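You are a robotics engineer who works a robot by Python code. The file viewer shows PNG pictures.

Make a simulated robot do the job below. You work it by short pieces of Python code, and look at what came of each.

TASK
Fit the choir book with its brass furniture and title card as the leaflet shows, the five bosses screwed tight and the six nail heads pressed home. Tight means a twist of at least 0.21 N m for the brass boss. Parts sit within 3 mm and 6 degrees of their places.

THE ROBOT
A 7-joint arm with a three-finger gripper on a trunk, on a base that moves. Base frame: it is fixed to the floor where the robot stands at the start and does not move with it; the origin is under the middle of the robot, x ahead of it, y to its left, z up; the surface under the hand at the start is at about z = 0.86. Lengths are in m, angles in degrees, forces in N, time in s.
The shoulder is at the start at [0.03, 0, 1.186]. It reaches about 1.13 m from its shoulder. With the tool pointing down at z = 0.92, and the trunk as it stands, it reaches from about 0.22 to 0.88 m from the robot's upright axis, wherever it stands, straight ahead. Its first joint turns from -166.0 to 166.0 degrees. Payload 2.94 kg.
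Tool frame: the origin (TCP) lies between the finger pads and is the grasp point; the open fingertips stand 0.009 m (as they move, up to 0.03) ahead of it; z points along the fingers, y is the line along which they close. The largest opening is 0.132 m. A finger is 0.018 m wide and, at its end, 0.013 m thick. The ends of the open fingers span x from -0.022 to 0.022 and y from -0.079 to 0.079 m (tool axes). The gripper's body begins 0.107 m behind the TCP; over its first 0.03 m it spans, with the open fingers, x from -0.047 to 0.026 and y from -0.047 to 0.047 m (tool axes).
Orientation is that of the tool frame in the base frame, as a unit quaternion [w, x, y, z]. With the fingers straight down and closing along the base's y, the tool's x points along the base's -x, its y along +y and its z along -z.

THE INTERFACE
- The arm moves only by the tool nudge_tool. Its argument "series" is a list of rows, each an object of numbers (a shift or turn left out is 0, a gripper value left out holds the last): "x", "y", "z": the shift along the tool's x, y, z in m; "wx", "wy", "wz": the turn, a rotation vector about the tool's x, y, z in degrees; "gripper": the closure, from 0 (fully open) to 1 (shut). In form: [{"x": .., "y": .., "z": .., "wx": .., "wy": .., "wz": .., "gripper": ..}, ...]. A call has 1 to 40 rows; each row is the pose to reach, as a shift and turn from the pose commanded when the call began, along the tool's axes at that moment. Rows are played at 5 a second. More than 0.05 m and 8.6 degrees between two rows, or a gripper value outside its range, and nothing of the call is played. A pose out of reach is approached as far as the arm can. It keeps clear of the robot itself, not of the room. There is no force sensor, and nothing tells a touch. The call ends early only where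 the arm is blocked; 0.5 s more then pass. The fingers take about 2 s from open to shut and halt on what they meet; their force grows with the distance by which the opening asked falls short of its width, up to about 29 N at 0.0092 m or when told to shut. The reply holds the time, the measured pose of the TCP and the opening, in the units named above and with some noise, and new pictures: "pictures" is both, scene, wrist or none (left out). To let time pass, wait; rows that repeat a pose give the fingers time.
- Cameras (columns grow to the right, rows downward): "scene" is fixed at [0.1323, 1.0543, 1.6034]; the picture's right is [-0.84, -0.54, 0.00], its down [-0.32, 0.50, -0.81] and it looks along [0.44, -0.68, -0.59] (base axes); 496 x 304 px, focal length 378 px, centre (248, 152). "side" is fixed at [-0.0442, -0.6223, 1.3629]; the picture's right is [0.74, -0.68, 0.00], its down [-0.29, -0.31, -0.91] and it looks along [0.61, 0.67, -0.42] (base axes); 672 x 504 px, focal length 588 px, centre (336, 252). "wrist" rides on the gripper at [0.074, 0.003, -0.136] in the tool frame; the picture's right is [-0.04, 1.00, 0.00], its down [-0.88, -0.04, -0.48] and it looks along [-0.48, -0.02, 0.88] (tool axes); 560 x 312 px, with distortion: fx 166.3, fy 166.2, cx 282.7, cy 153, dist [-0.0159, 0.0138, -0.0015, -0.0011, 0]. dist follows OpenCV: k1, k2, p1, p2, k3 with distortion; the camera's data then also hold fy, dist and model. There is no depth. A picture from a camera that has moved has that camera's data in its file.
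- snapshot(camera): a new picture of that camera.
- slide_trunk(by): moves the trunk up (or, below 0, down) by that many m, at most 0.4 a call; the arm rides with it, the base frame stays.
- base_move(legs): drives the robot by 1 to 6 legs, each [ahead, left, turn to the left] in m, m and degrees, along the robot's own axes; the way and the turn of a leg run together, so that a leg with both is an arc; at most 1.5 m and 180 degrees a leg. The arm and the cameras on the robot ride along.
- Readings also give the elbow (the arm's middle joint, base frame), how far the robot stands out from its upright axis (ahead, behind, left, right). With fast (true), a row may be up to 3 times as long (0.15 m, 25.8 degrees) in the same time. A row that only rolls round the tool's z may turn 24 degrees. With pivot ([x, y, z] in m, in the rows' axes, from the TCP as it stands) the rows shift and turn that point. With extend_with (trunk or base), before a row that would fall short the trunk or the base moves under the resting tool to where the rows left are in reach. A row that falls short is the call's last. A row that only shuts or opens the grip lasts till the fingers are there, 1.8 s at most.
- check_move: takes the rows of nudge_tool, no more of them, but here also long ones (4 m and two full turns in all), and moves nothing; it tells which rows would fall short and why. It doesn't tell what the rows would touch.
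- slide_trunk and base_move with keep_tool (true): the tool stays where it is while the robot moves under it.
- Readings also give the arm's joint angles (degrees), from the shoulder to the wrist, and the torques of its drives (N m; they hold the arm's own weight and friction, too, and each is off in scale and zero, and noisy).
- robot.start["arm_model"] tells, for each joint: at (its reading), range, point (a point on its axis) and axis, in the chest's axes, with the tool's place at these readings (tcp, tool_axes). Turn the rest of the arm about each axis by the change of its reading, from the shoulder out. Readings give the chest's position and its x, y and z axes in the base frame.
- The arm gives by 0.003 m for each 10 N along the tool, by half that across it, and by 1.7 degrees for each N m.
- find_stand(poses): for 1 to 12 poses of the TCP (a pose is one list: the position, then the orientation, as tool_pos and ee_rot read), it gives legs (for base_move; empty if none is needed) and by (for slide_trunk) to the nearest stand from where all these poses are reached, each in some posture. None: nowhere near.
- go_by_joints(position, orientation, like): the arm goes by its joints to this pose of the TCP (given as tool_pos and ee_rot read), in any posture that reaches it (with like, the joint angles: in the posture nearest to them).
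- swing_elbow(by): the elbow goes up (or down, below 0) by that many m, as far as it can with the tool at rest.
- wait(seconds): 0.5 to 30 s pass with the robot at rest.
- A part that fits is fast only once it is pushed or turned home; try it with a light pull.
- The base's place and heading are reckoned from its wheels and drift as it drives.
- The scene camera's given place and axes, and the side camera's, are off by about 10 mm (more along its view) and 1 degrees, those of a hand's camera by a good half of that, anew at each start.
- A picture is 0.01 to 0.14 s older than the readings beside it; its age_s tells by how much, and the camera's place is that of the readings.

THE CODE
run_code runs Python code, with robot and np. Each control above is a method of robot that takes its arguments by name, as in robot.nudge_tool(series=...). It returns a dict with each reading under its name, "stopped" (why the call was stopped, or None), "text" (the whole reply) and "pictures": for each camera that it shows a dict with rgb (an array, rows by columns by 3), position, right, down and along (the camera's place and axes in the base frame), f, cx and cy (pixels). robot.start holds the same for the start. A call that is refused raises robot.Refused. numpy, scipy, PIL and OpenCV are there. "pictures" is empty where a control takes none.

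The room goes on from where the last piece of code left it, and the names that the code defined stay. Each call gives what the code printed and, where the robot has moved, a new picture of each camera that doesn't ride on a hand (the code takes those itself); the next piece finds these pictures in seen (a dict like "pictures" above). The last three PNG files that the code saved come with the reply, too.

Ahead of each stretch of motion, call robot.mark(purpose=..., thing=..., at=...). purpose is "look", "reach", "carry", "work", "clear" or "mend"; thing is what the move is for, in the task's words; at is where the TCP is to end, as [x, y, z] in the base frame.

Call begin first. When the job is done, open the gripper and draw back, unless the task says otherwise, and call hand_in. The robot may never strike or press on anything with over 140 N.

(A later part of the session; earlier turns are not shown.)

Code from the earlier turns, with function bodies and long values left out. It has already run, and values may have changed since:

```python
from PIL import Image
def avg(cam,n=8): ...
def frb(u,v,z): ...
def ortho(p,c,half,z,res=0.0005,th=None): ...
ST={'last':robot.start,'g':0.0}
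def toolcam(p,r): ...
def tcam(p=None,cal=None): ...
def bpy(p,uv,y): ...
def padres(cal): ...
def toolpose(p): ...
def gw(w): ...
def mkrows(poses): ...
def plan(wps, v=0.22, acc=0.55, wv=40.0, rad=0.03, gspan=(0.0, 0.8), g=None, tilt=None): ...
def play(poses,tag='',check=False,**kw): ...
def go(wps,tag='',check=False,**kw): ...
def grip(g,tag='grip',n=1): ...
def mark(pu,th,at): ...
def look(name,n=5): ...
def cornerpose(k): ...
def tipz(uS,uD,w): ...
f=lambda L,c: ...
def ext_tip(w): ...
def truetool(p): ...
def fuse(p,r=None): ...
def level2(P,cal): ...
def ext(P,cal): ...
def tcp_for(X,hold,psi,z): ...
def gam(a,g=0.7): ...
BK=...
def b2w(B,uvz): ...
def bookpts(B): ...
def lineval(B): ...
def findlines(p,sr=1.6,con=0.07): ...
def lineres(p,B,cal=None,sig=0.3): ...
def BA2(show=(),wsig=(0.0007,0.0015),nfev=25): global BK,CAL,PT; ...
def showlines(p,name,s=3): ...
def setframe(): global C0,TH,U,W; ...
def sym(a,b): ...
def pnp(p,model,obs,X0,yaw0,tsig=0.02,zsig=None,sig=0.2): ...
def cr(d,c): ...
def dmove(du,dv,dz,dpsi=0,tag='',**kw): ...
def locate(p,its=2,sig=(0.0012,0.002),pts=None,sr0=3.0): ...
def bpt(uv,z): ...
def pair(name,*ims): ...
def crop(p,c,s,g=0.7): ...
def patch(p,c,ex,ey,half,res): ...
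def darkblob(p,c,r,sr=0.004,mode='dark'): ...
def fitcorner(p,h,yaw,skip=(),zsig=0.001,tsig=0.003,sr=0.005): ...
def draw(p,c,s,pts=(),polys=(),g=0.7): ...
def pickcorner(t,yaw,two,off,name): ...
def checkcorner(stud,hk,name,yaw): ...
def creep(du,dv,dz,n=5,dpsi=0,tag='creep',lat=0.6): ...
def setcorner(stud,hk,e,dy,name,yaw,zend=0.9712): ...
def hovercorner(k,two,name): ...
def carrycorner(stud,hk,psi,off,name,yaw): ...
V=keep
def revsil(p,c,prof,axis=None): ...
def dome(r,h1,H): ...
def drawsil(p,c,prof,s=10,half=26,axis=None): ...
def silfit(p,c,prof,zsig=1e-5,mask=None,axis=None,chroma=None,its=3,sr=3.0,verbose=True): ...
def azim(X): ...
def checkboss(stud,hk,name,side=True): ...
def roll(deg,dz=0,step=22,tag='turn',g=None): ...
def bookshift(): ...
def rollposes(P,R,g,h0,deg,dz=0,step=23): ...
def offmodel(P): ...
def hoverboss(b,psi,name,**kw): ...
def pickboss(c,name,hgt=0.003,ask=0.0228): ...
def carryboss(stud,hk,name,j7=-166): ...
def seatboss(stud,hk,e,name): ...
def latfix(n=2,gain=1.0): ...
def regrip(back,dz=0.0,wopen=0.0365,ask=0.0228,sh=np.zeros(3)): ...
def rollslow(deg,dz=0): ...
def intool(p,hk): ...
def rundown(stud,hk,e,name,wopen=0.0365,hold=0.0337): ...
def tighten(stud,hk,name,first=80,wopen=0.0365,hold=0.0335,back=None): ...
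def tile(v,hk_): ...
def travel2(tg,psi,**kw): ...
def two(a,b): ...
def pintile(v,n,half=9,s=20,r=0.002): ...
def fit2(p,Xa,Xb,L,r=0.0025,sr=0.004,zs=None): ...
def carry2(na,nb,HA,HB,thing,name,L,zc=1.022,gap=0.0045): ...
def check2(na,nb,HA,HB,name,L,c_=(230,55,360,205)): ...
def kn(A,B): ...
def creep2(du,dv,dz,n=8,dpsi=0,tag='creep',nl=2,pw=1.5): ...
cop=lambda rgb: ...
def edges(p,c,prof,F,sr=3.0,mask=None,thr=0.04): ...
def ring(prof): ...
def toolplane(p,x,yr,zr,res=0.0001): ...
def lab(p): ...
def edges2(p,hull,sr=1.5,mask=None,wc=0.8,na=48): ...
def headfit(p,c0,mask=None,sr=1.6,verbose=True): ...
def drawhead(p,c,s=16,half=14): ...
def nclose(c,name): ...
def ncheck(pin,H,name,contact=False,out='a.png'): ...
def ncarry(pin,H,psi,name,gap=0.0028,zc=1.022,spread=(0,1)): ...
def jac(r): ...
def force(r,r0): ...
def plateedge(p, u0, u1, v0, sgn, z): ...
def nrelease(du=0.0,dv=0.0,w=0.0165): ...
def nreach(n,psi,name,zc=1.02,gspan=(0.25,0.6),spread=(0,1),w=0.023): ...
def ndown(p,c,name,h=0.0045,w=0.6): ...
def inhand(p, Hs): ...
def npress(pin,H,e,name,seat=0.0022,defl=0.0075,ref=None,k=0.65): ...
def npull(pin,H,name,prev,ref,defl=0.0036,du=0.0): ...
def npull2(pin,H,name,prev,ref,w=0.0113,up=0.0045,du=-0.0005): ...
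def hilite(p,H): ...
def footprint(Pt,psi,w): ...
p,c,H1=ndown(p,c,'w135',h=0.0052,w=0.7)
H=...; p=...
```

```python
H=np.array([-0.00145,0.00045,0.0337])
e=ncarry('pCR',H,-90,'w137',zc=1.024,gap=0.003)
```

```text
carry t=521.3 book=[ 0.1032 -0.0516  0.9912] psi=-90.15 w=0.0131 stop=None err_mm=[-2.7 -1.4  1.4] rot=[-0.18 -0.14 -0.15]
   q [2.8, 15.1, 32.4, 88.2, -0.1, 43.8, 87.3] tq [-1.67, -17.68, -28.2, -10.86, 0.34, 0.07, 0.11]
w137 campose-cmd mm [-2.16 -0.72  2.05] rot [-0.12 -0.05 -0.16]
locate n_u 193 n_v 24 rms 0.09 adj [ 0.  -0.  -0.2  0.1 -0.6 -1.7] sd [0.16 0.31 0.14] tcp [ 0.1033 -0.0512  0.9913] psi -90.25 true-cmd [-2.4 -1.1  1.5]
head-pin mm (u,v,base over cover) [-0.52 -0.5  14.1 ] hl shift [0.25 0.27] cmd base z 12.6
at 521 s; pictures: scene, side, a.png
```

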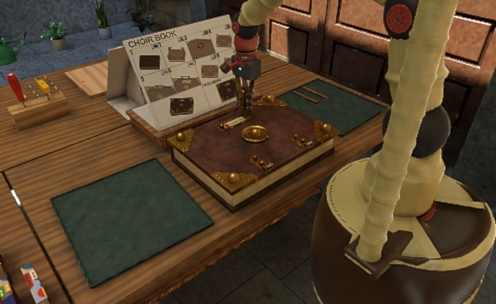

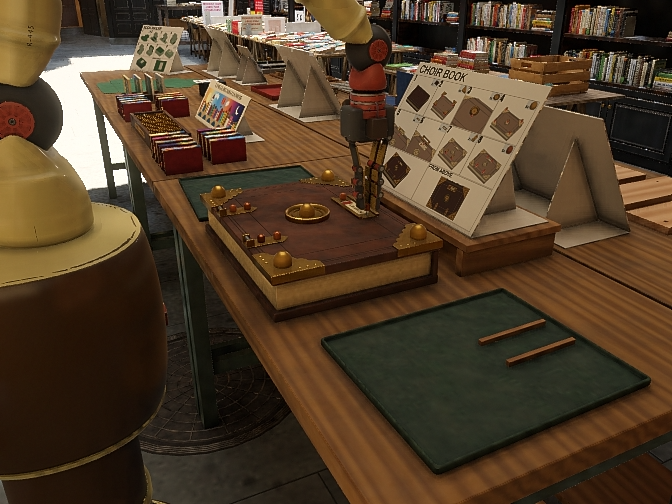

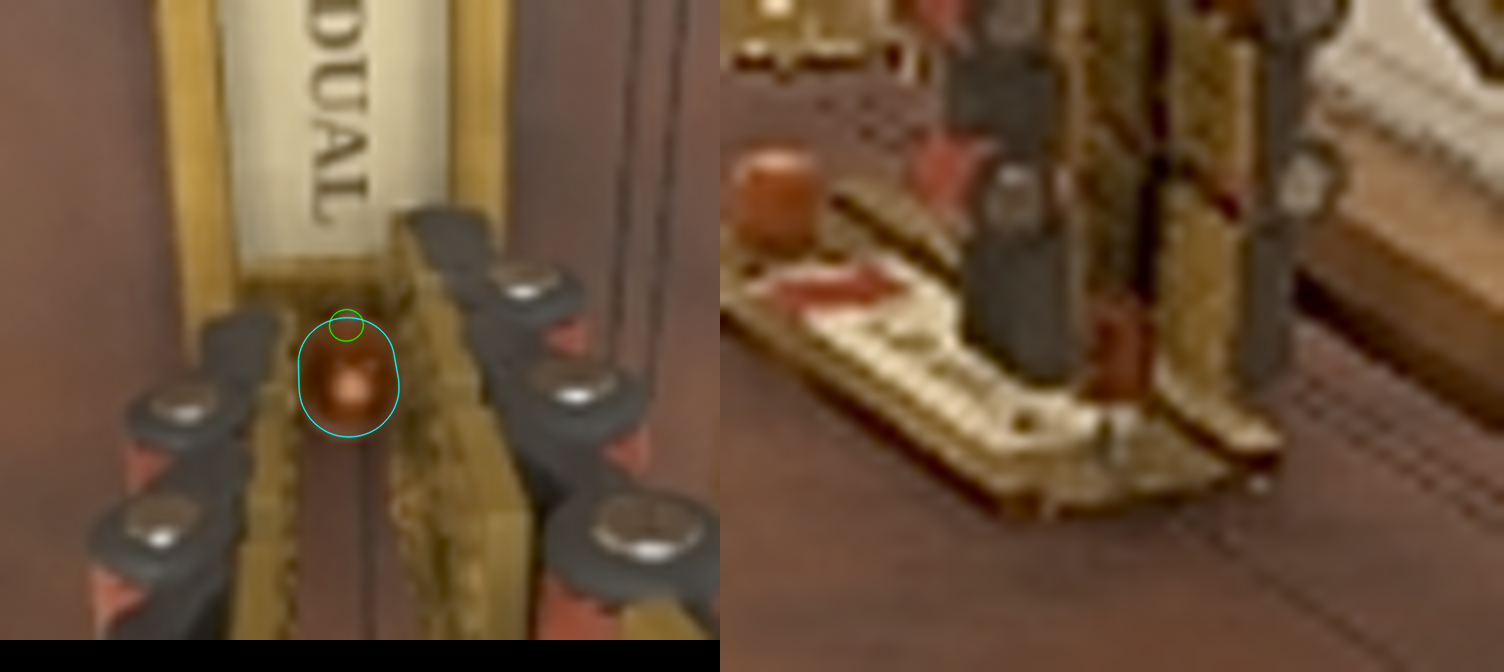

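```python
e=npress('pCR',H,np.array([e[0],e[1]+0.0002,0]),'w138',seat=0.0026,ref='w137',defl=0.0108,k=0.75)
```

```text
press t=524.0 book=[ 0.1043 -0.0508  0.9793] psi=-90.15 w=0.0124 stop=None err_mm=[-1.7 -1.  10.3] rot=[-0.23  0.12 -0.15]
   q [2.7, 16.8, 32.7, 87.2, -0.3, 43.2, 87.5] tq [-2.87, -11.02, -19.86, -8.63, 0.97, -3.45, 0.06]
w138 campose-cmd mm [-2.55 -1.87 10.47] rot [-0.16 -0.06 -0.22]
locate n_u 191 n_v 26 rms 0.1 adj [-0.1  0.4 -0.1 -0.3 -0.4 -0.7] sd [0.14 0.3  0.13] tcp [ 0.1038 -0.0509  0.9793] psi -90.23 true-cmd [-2.3 -1.  10.3]
head-pin mm (u,v,base over cover) [-0.06 -0.25  2.15] hl shift [0.21 0.31] cmd base z -8.2
force (array([ 10. ,   1.9, -20. ]), array([ 0.2, -2.5,  2.6,  1.6,  0.1, -0.6, -0. ]))
at 524 s; pictures: scene, side, a.png
```

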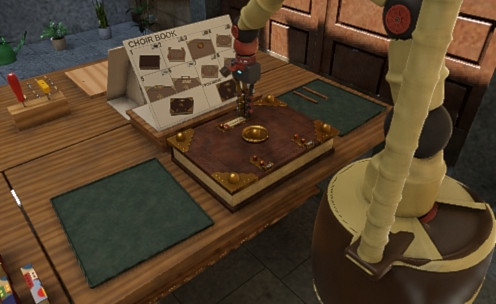

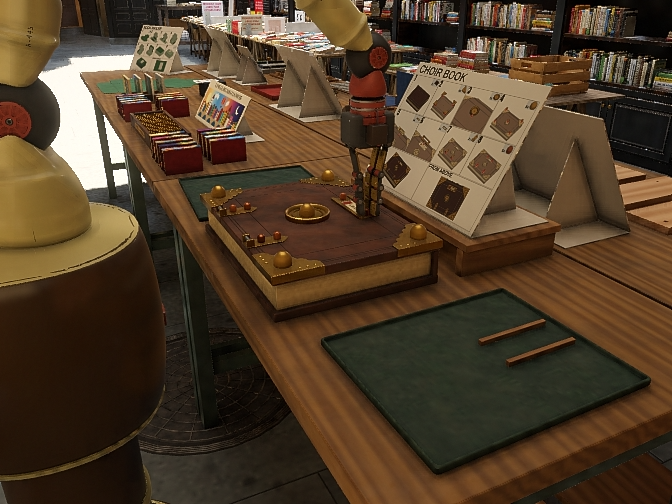

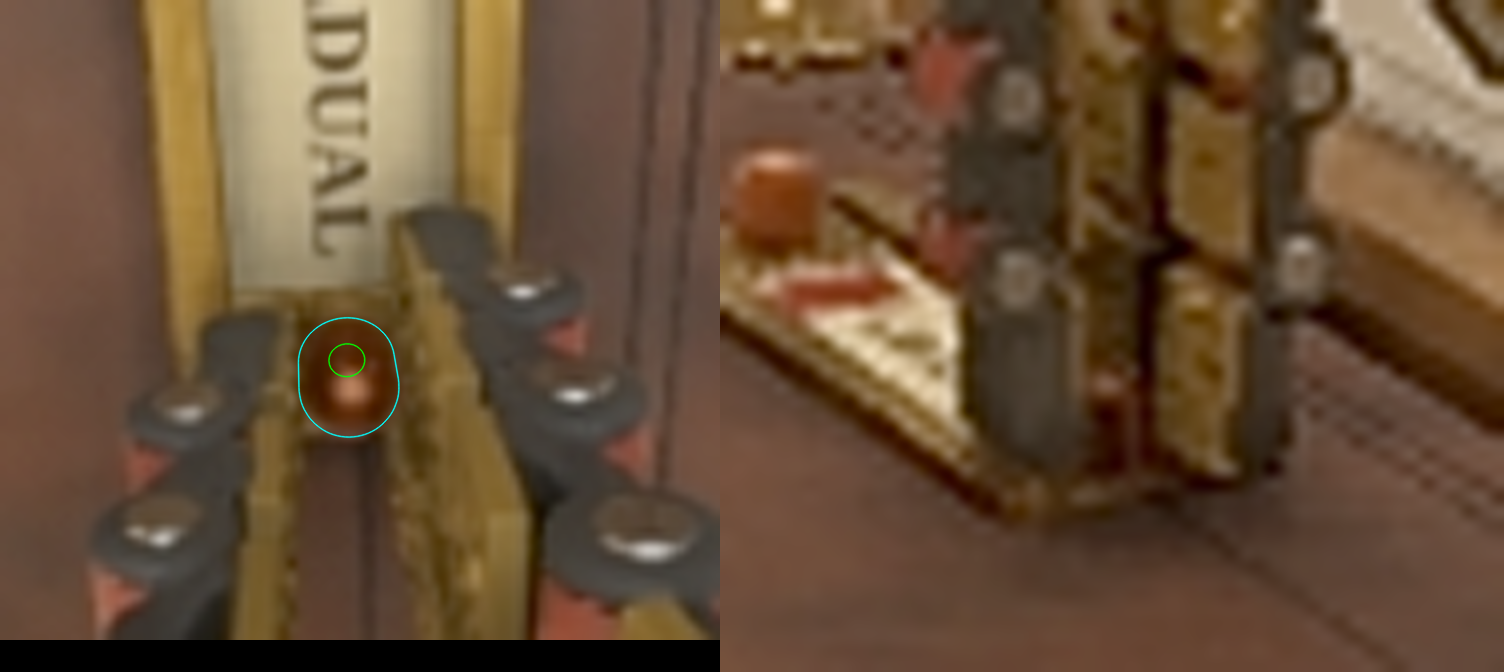

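```python
e=npull2('pCR',H,'w139','w138','w137',w=0.0111,du=-0.0003,up=0.0042)
print(hilite(V['w138'],H),hilite(V['w139'],H))
```

```text
pull t=526.4 book=[ 0.1038 -0.0528  0.9819] psi=-90.31 w=0.0131 stop=None err_mm=[-2.5 -2.9 -1.6] rot=[-0.02 -0.16 -0.31]
   q [2.9, 15.6, 32.8, 88.2, 0.1, 43.0, 87.1] tq [-2.18, -19.56, -30.48, -11.75, 0.86, 0.56, 0.11]
w139 campose-cmd mm [-2.58 -0.2  -0.76] rot [ 0.03 -0.2  -0.26]
locate n_u 191 n_v 25 rms 0.09 adj [ 0.3 -0.   0.2  0.5  0.2  0.5] sd [0.14 0.3  0.13] tcp [ 0.1037 -0.0514  0.9826] psi -90.26 true-cmd [-2.3 -1.5 -1. ]
head-pin mm (u,v,base over cover) [-0.16 -0.55  5.36] hl shift [ 0.13 -1.39] cmd base z 6.3
force (array([-1.3,  1.5,  4.6]), array([ 0.3,  0.4, -0.5, -0.2,  0.2,  0.1, -0. ])) tcp rose mm 3.22 slip mm 4.05
[288.97 143.53] [288.89 141.83]
at 526 s; pictures: scene, side, a.png
```

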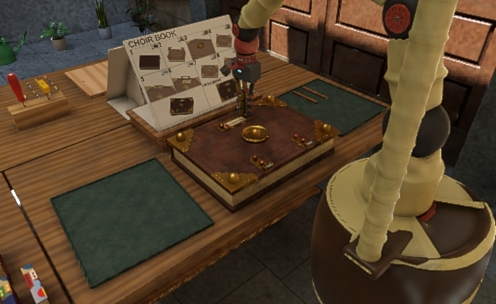

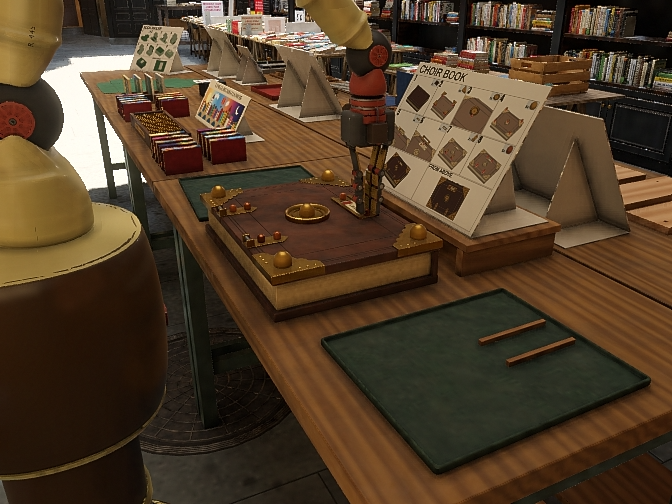

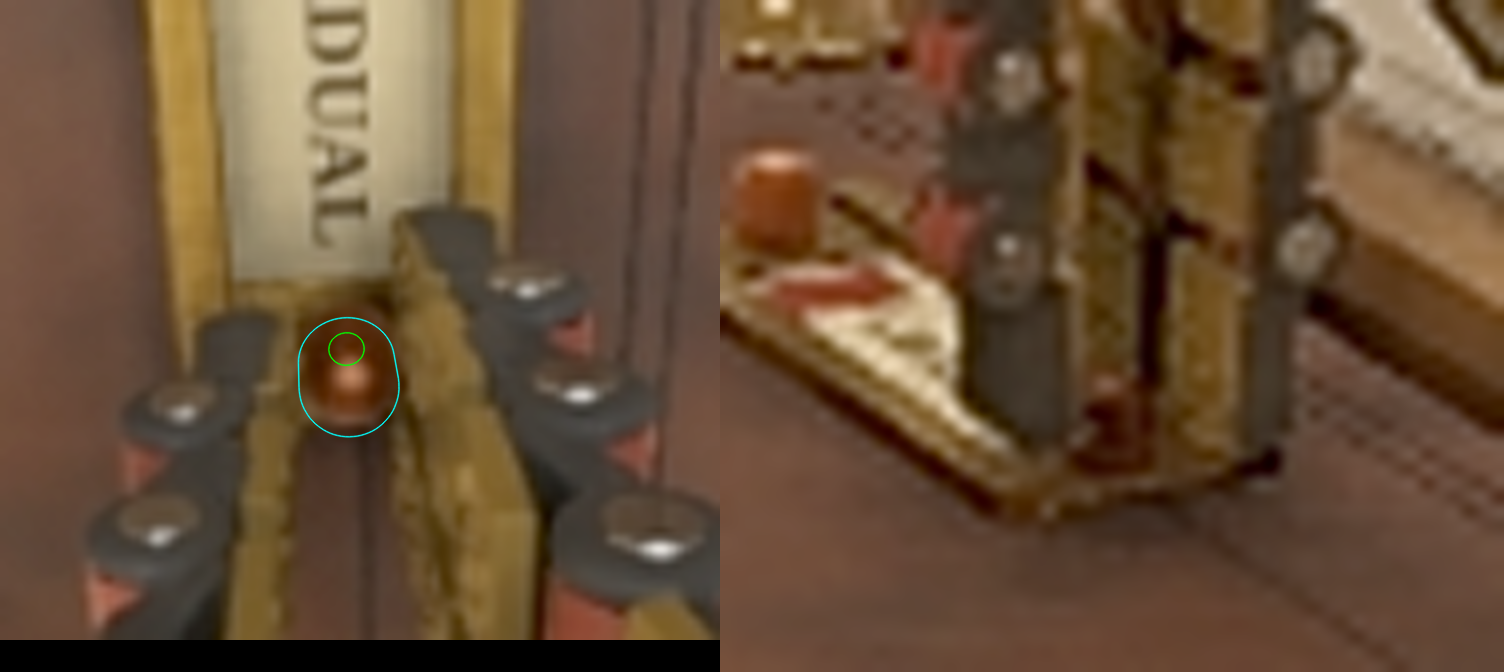

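```python
end=frb(-0.11,0.085,1.12)
mark('clear','nail head',end)
grip(gw(0.019),'release')
up=ST['P'].copy(); up[2]=1.06
go([(up,-90),(end,-90)],'draw back',g=0.0,gspan=(0.25,0.95),rad=0.05,v=0.2,acc=0.4)
p=look('w140',8); fuse(p); locate(p)
im,back=ortho(p,frb(0,0,0),(0.19,0.25),BK['z']+0.002,res=0.0004)
Image.fromarray(gam(im,0.7)).save('a.png')
S=avg('side',12); Sc=avg('scene',12)
Image.fromarray(crop(S,(195,160,450,300),6,0.7)).save('b.png')
pair('c.png',crop(Sc,(160,85,345,205),6,0.7),crop(S,(415,170,480,228),12,0.9))
```

```text
release t=527.2 book=[ 0.1038 -0.0515  0.9836] psi=-90.31 w=0.0188 stop=None err_mm=[-2.1 -1.7  0.1] rot=[-0.02 -0.16 -0.31]
   q [2.8, 15.6, 32.7, 88.1, 0.1, 43.3, 87.1] tq [-1.33, -17.73, -28.05, -11.46, 0.48, 0.11, 0.05]
draw back t=529.8 book=[-0.1124  0.0828  1.1197] psi=-90.06 w=0.1319 stop=None err_mm=[-2.9 -1.3 -0.3] rot=[-0.18 -0.14 -0.06]
   q [-16.5, -17.6, 30.5, 115.8, -0.3, 50.9, 106.6] tq [-1.38, -6.92, -21.86, -12.39, 0.41, 0.0, 0.14]
w140 campose-cmd mm [-2.64 -1.16  0.18] rot [-0.21 -0.18 -0.09]
locate n_u 69 n_v 83 rms 0.1 adj [ 0.7  0.7 -0.5 -1.7 -1.2 -0. ] sd [0.42 0.47 0.39] tcp [-0.1116  0.0837  1.1196] psi -90.08 true-cmd [-1.9 -0.8 -0.4]
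at 530 s; pictures: scene, side, a.png, b.png, c.png
```

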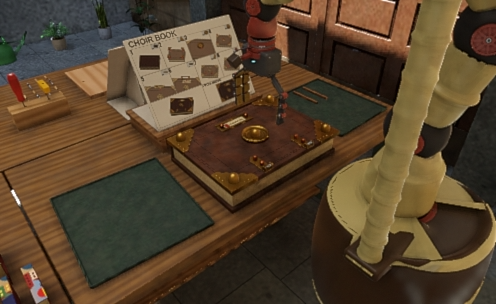

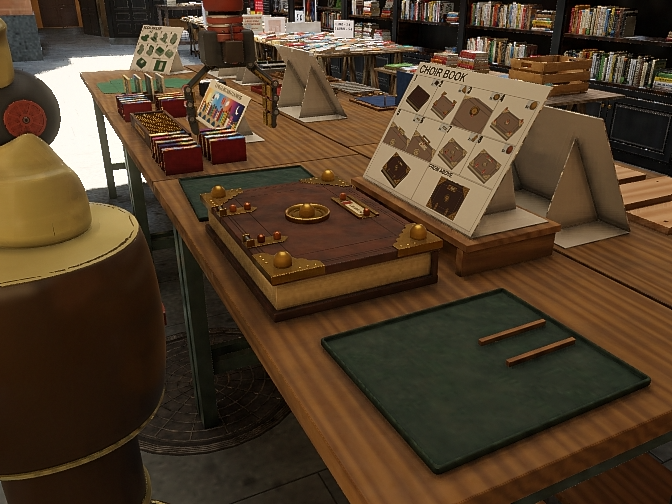

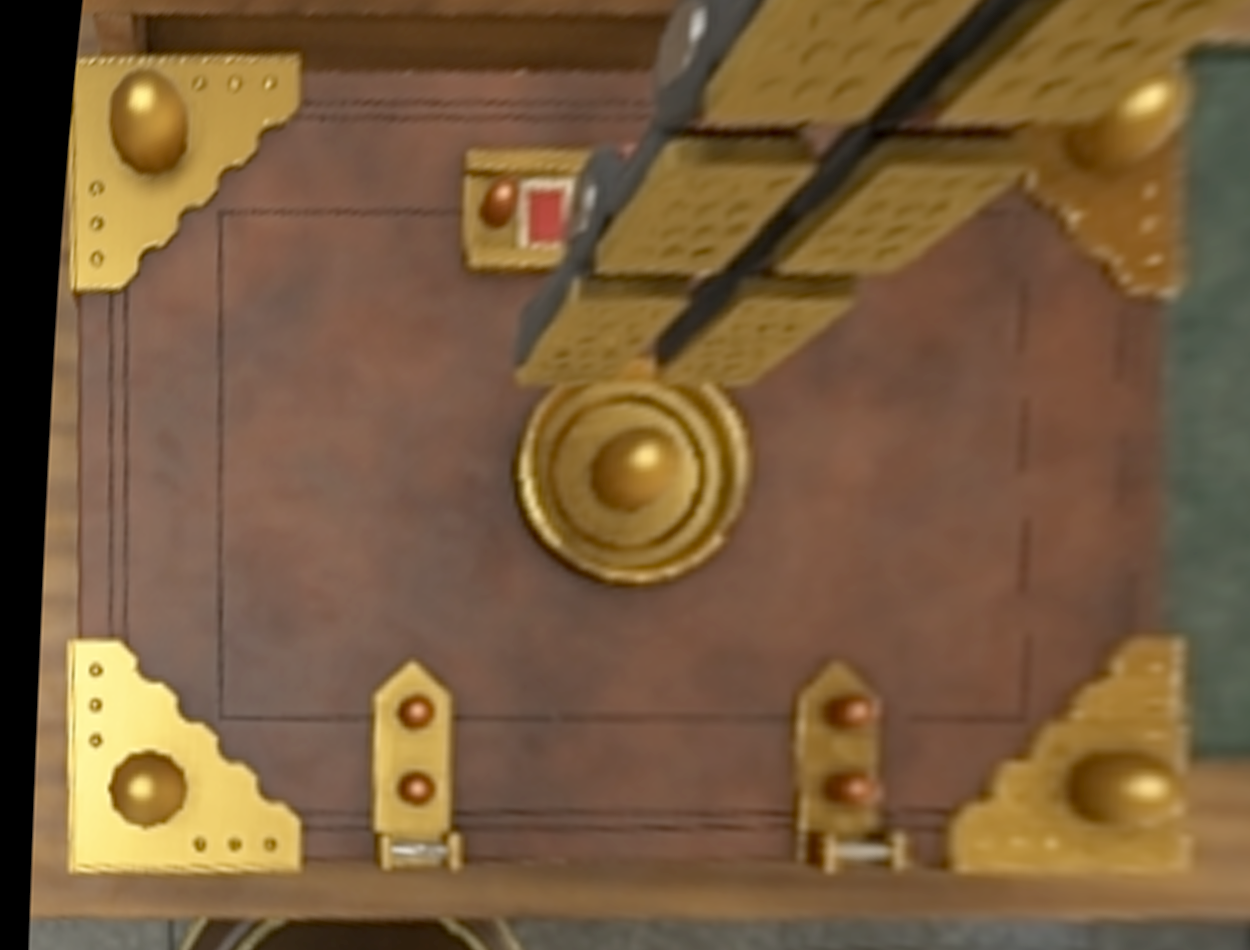

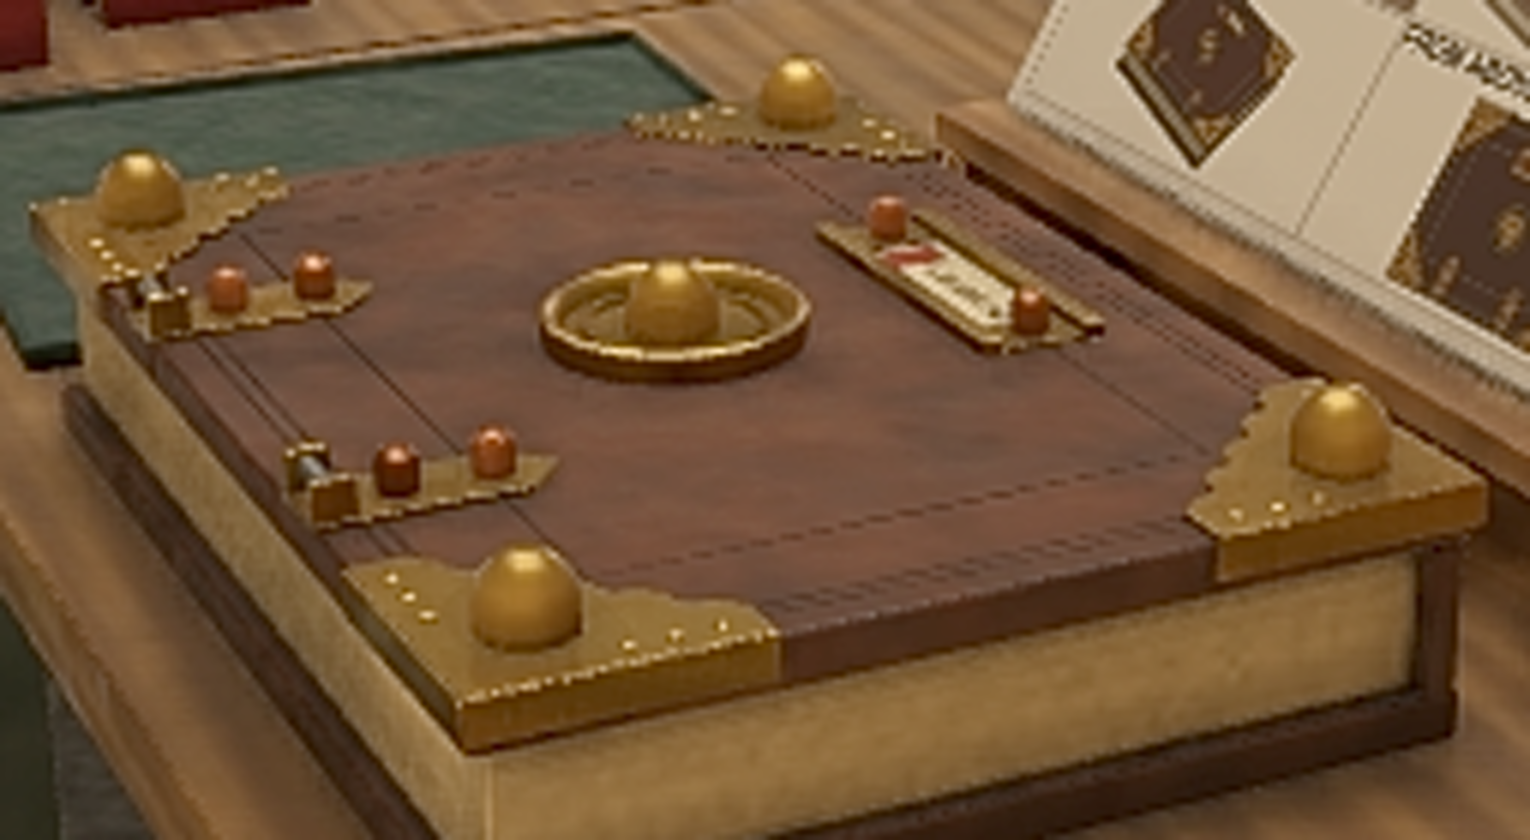

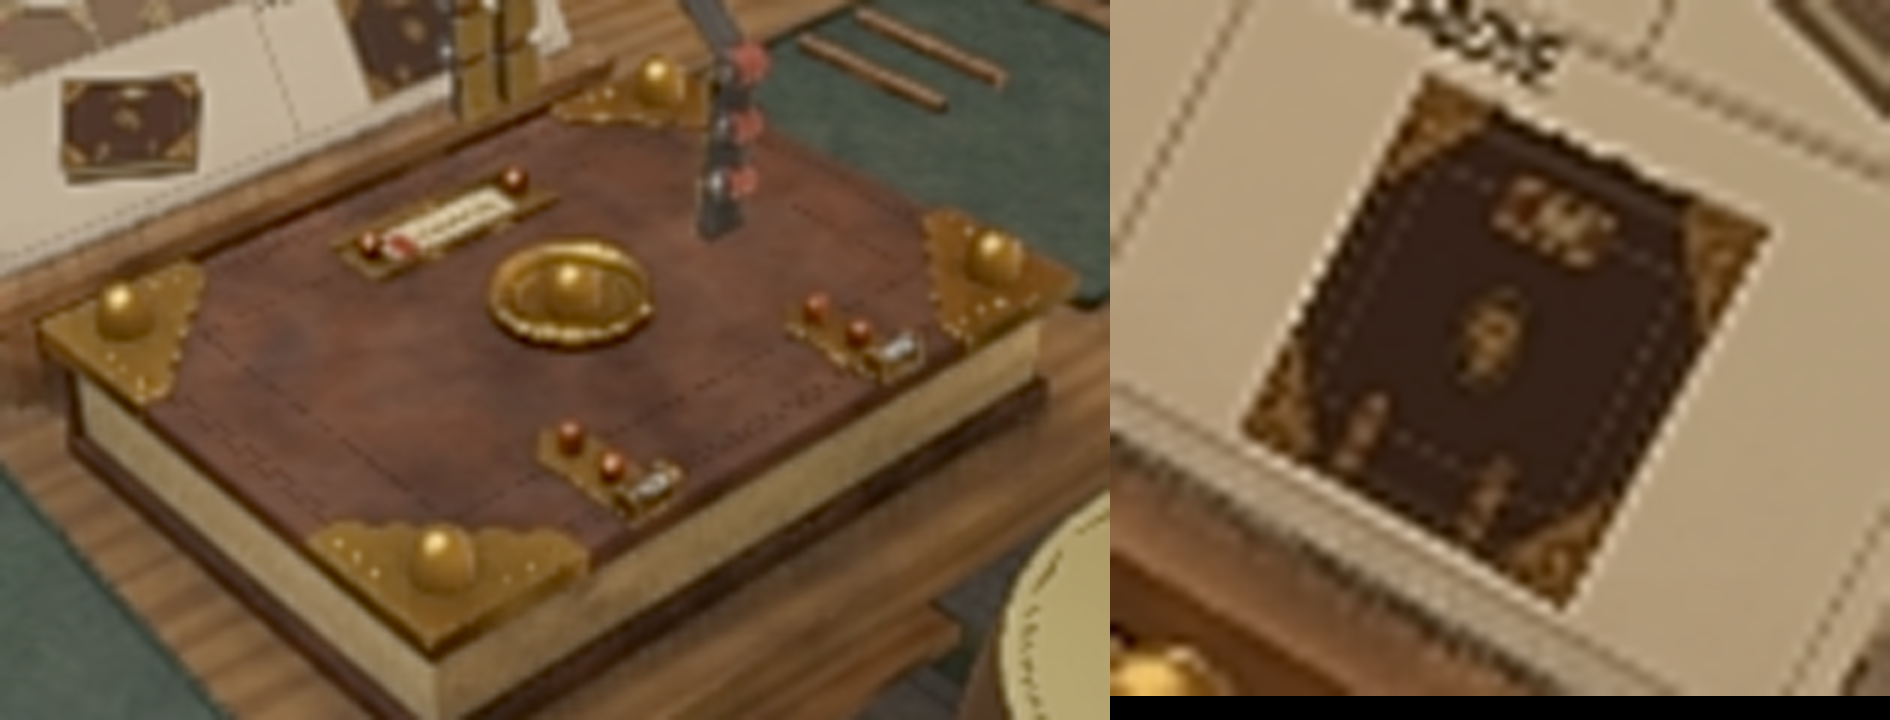

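Request:
hand_in()

```text
Handed in.
```

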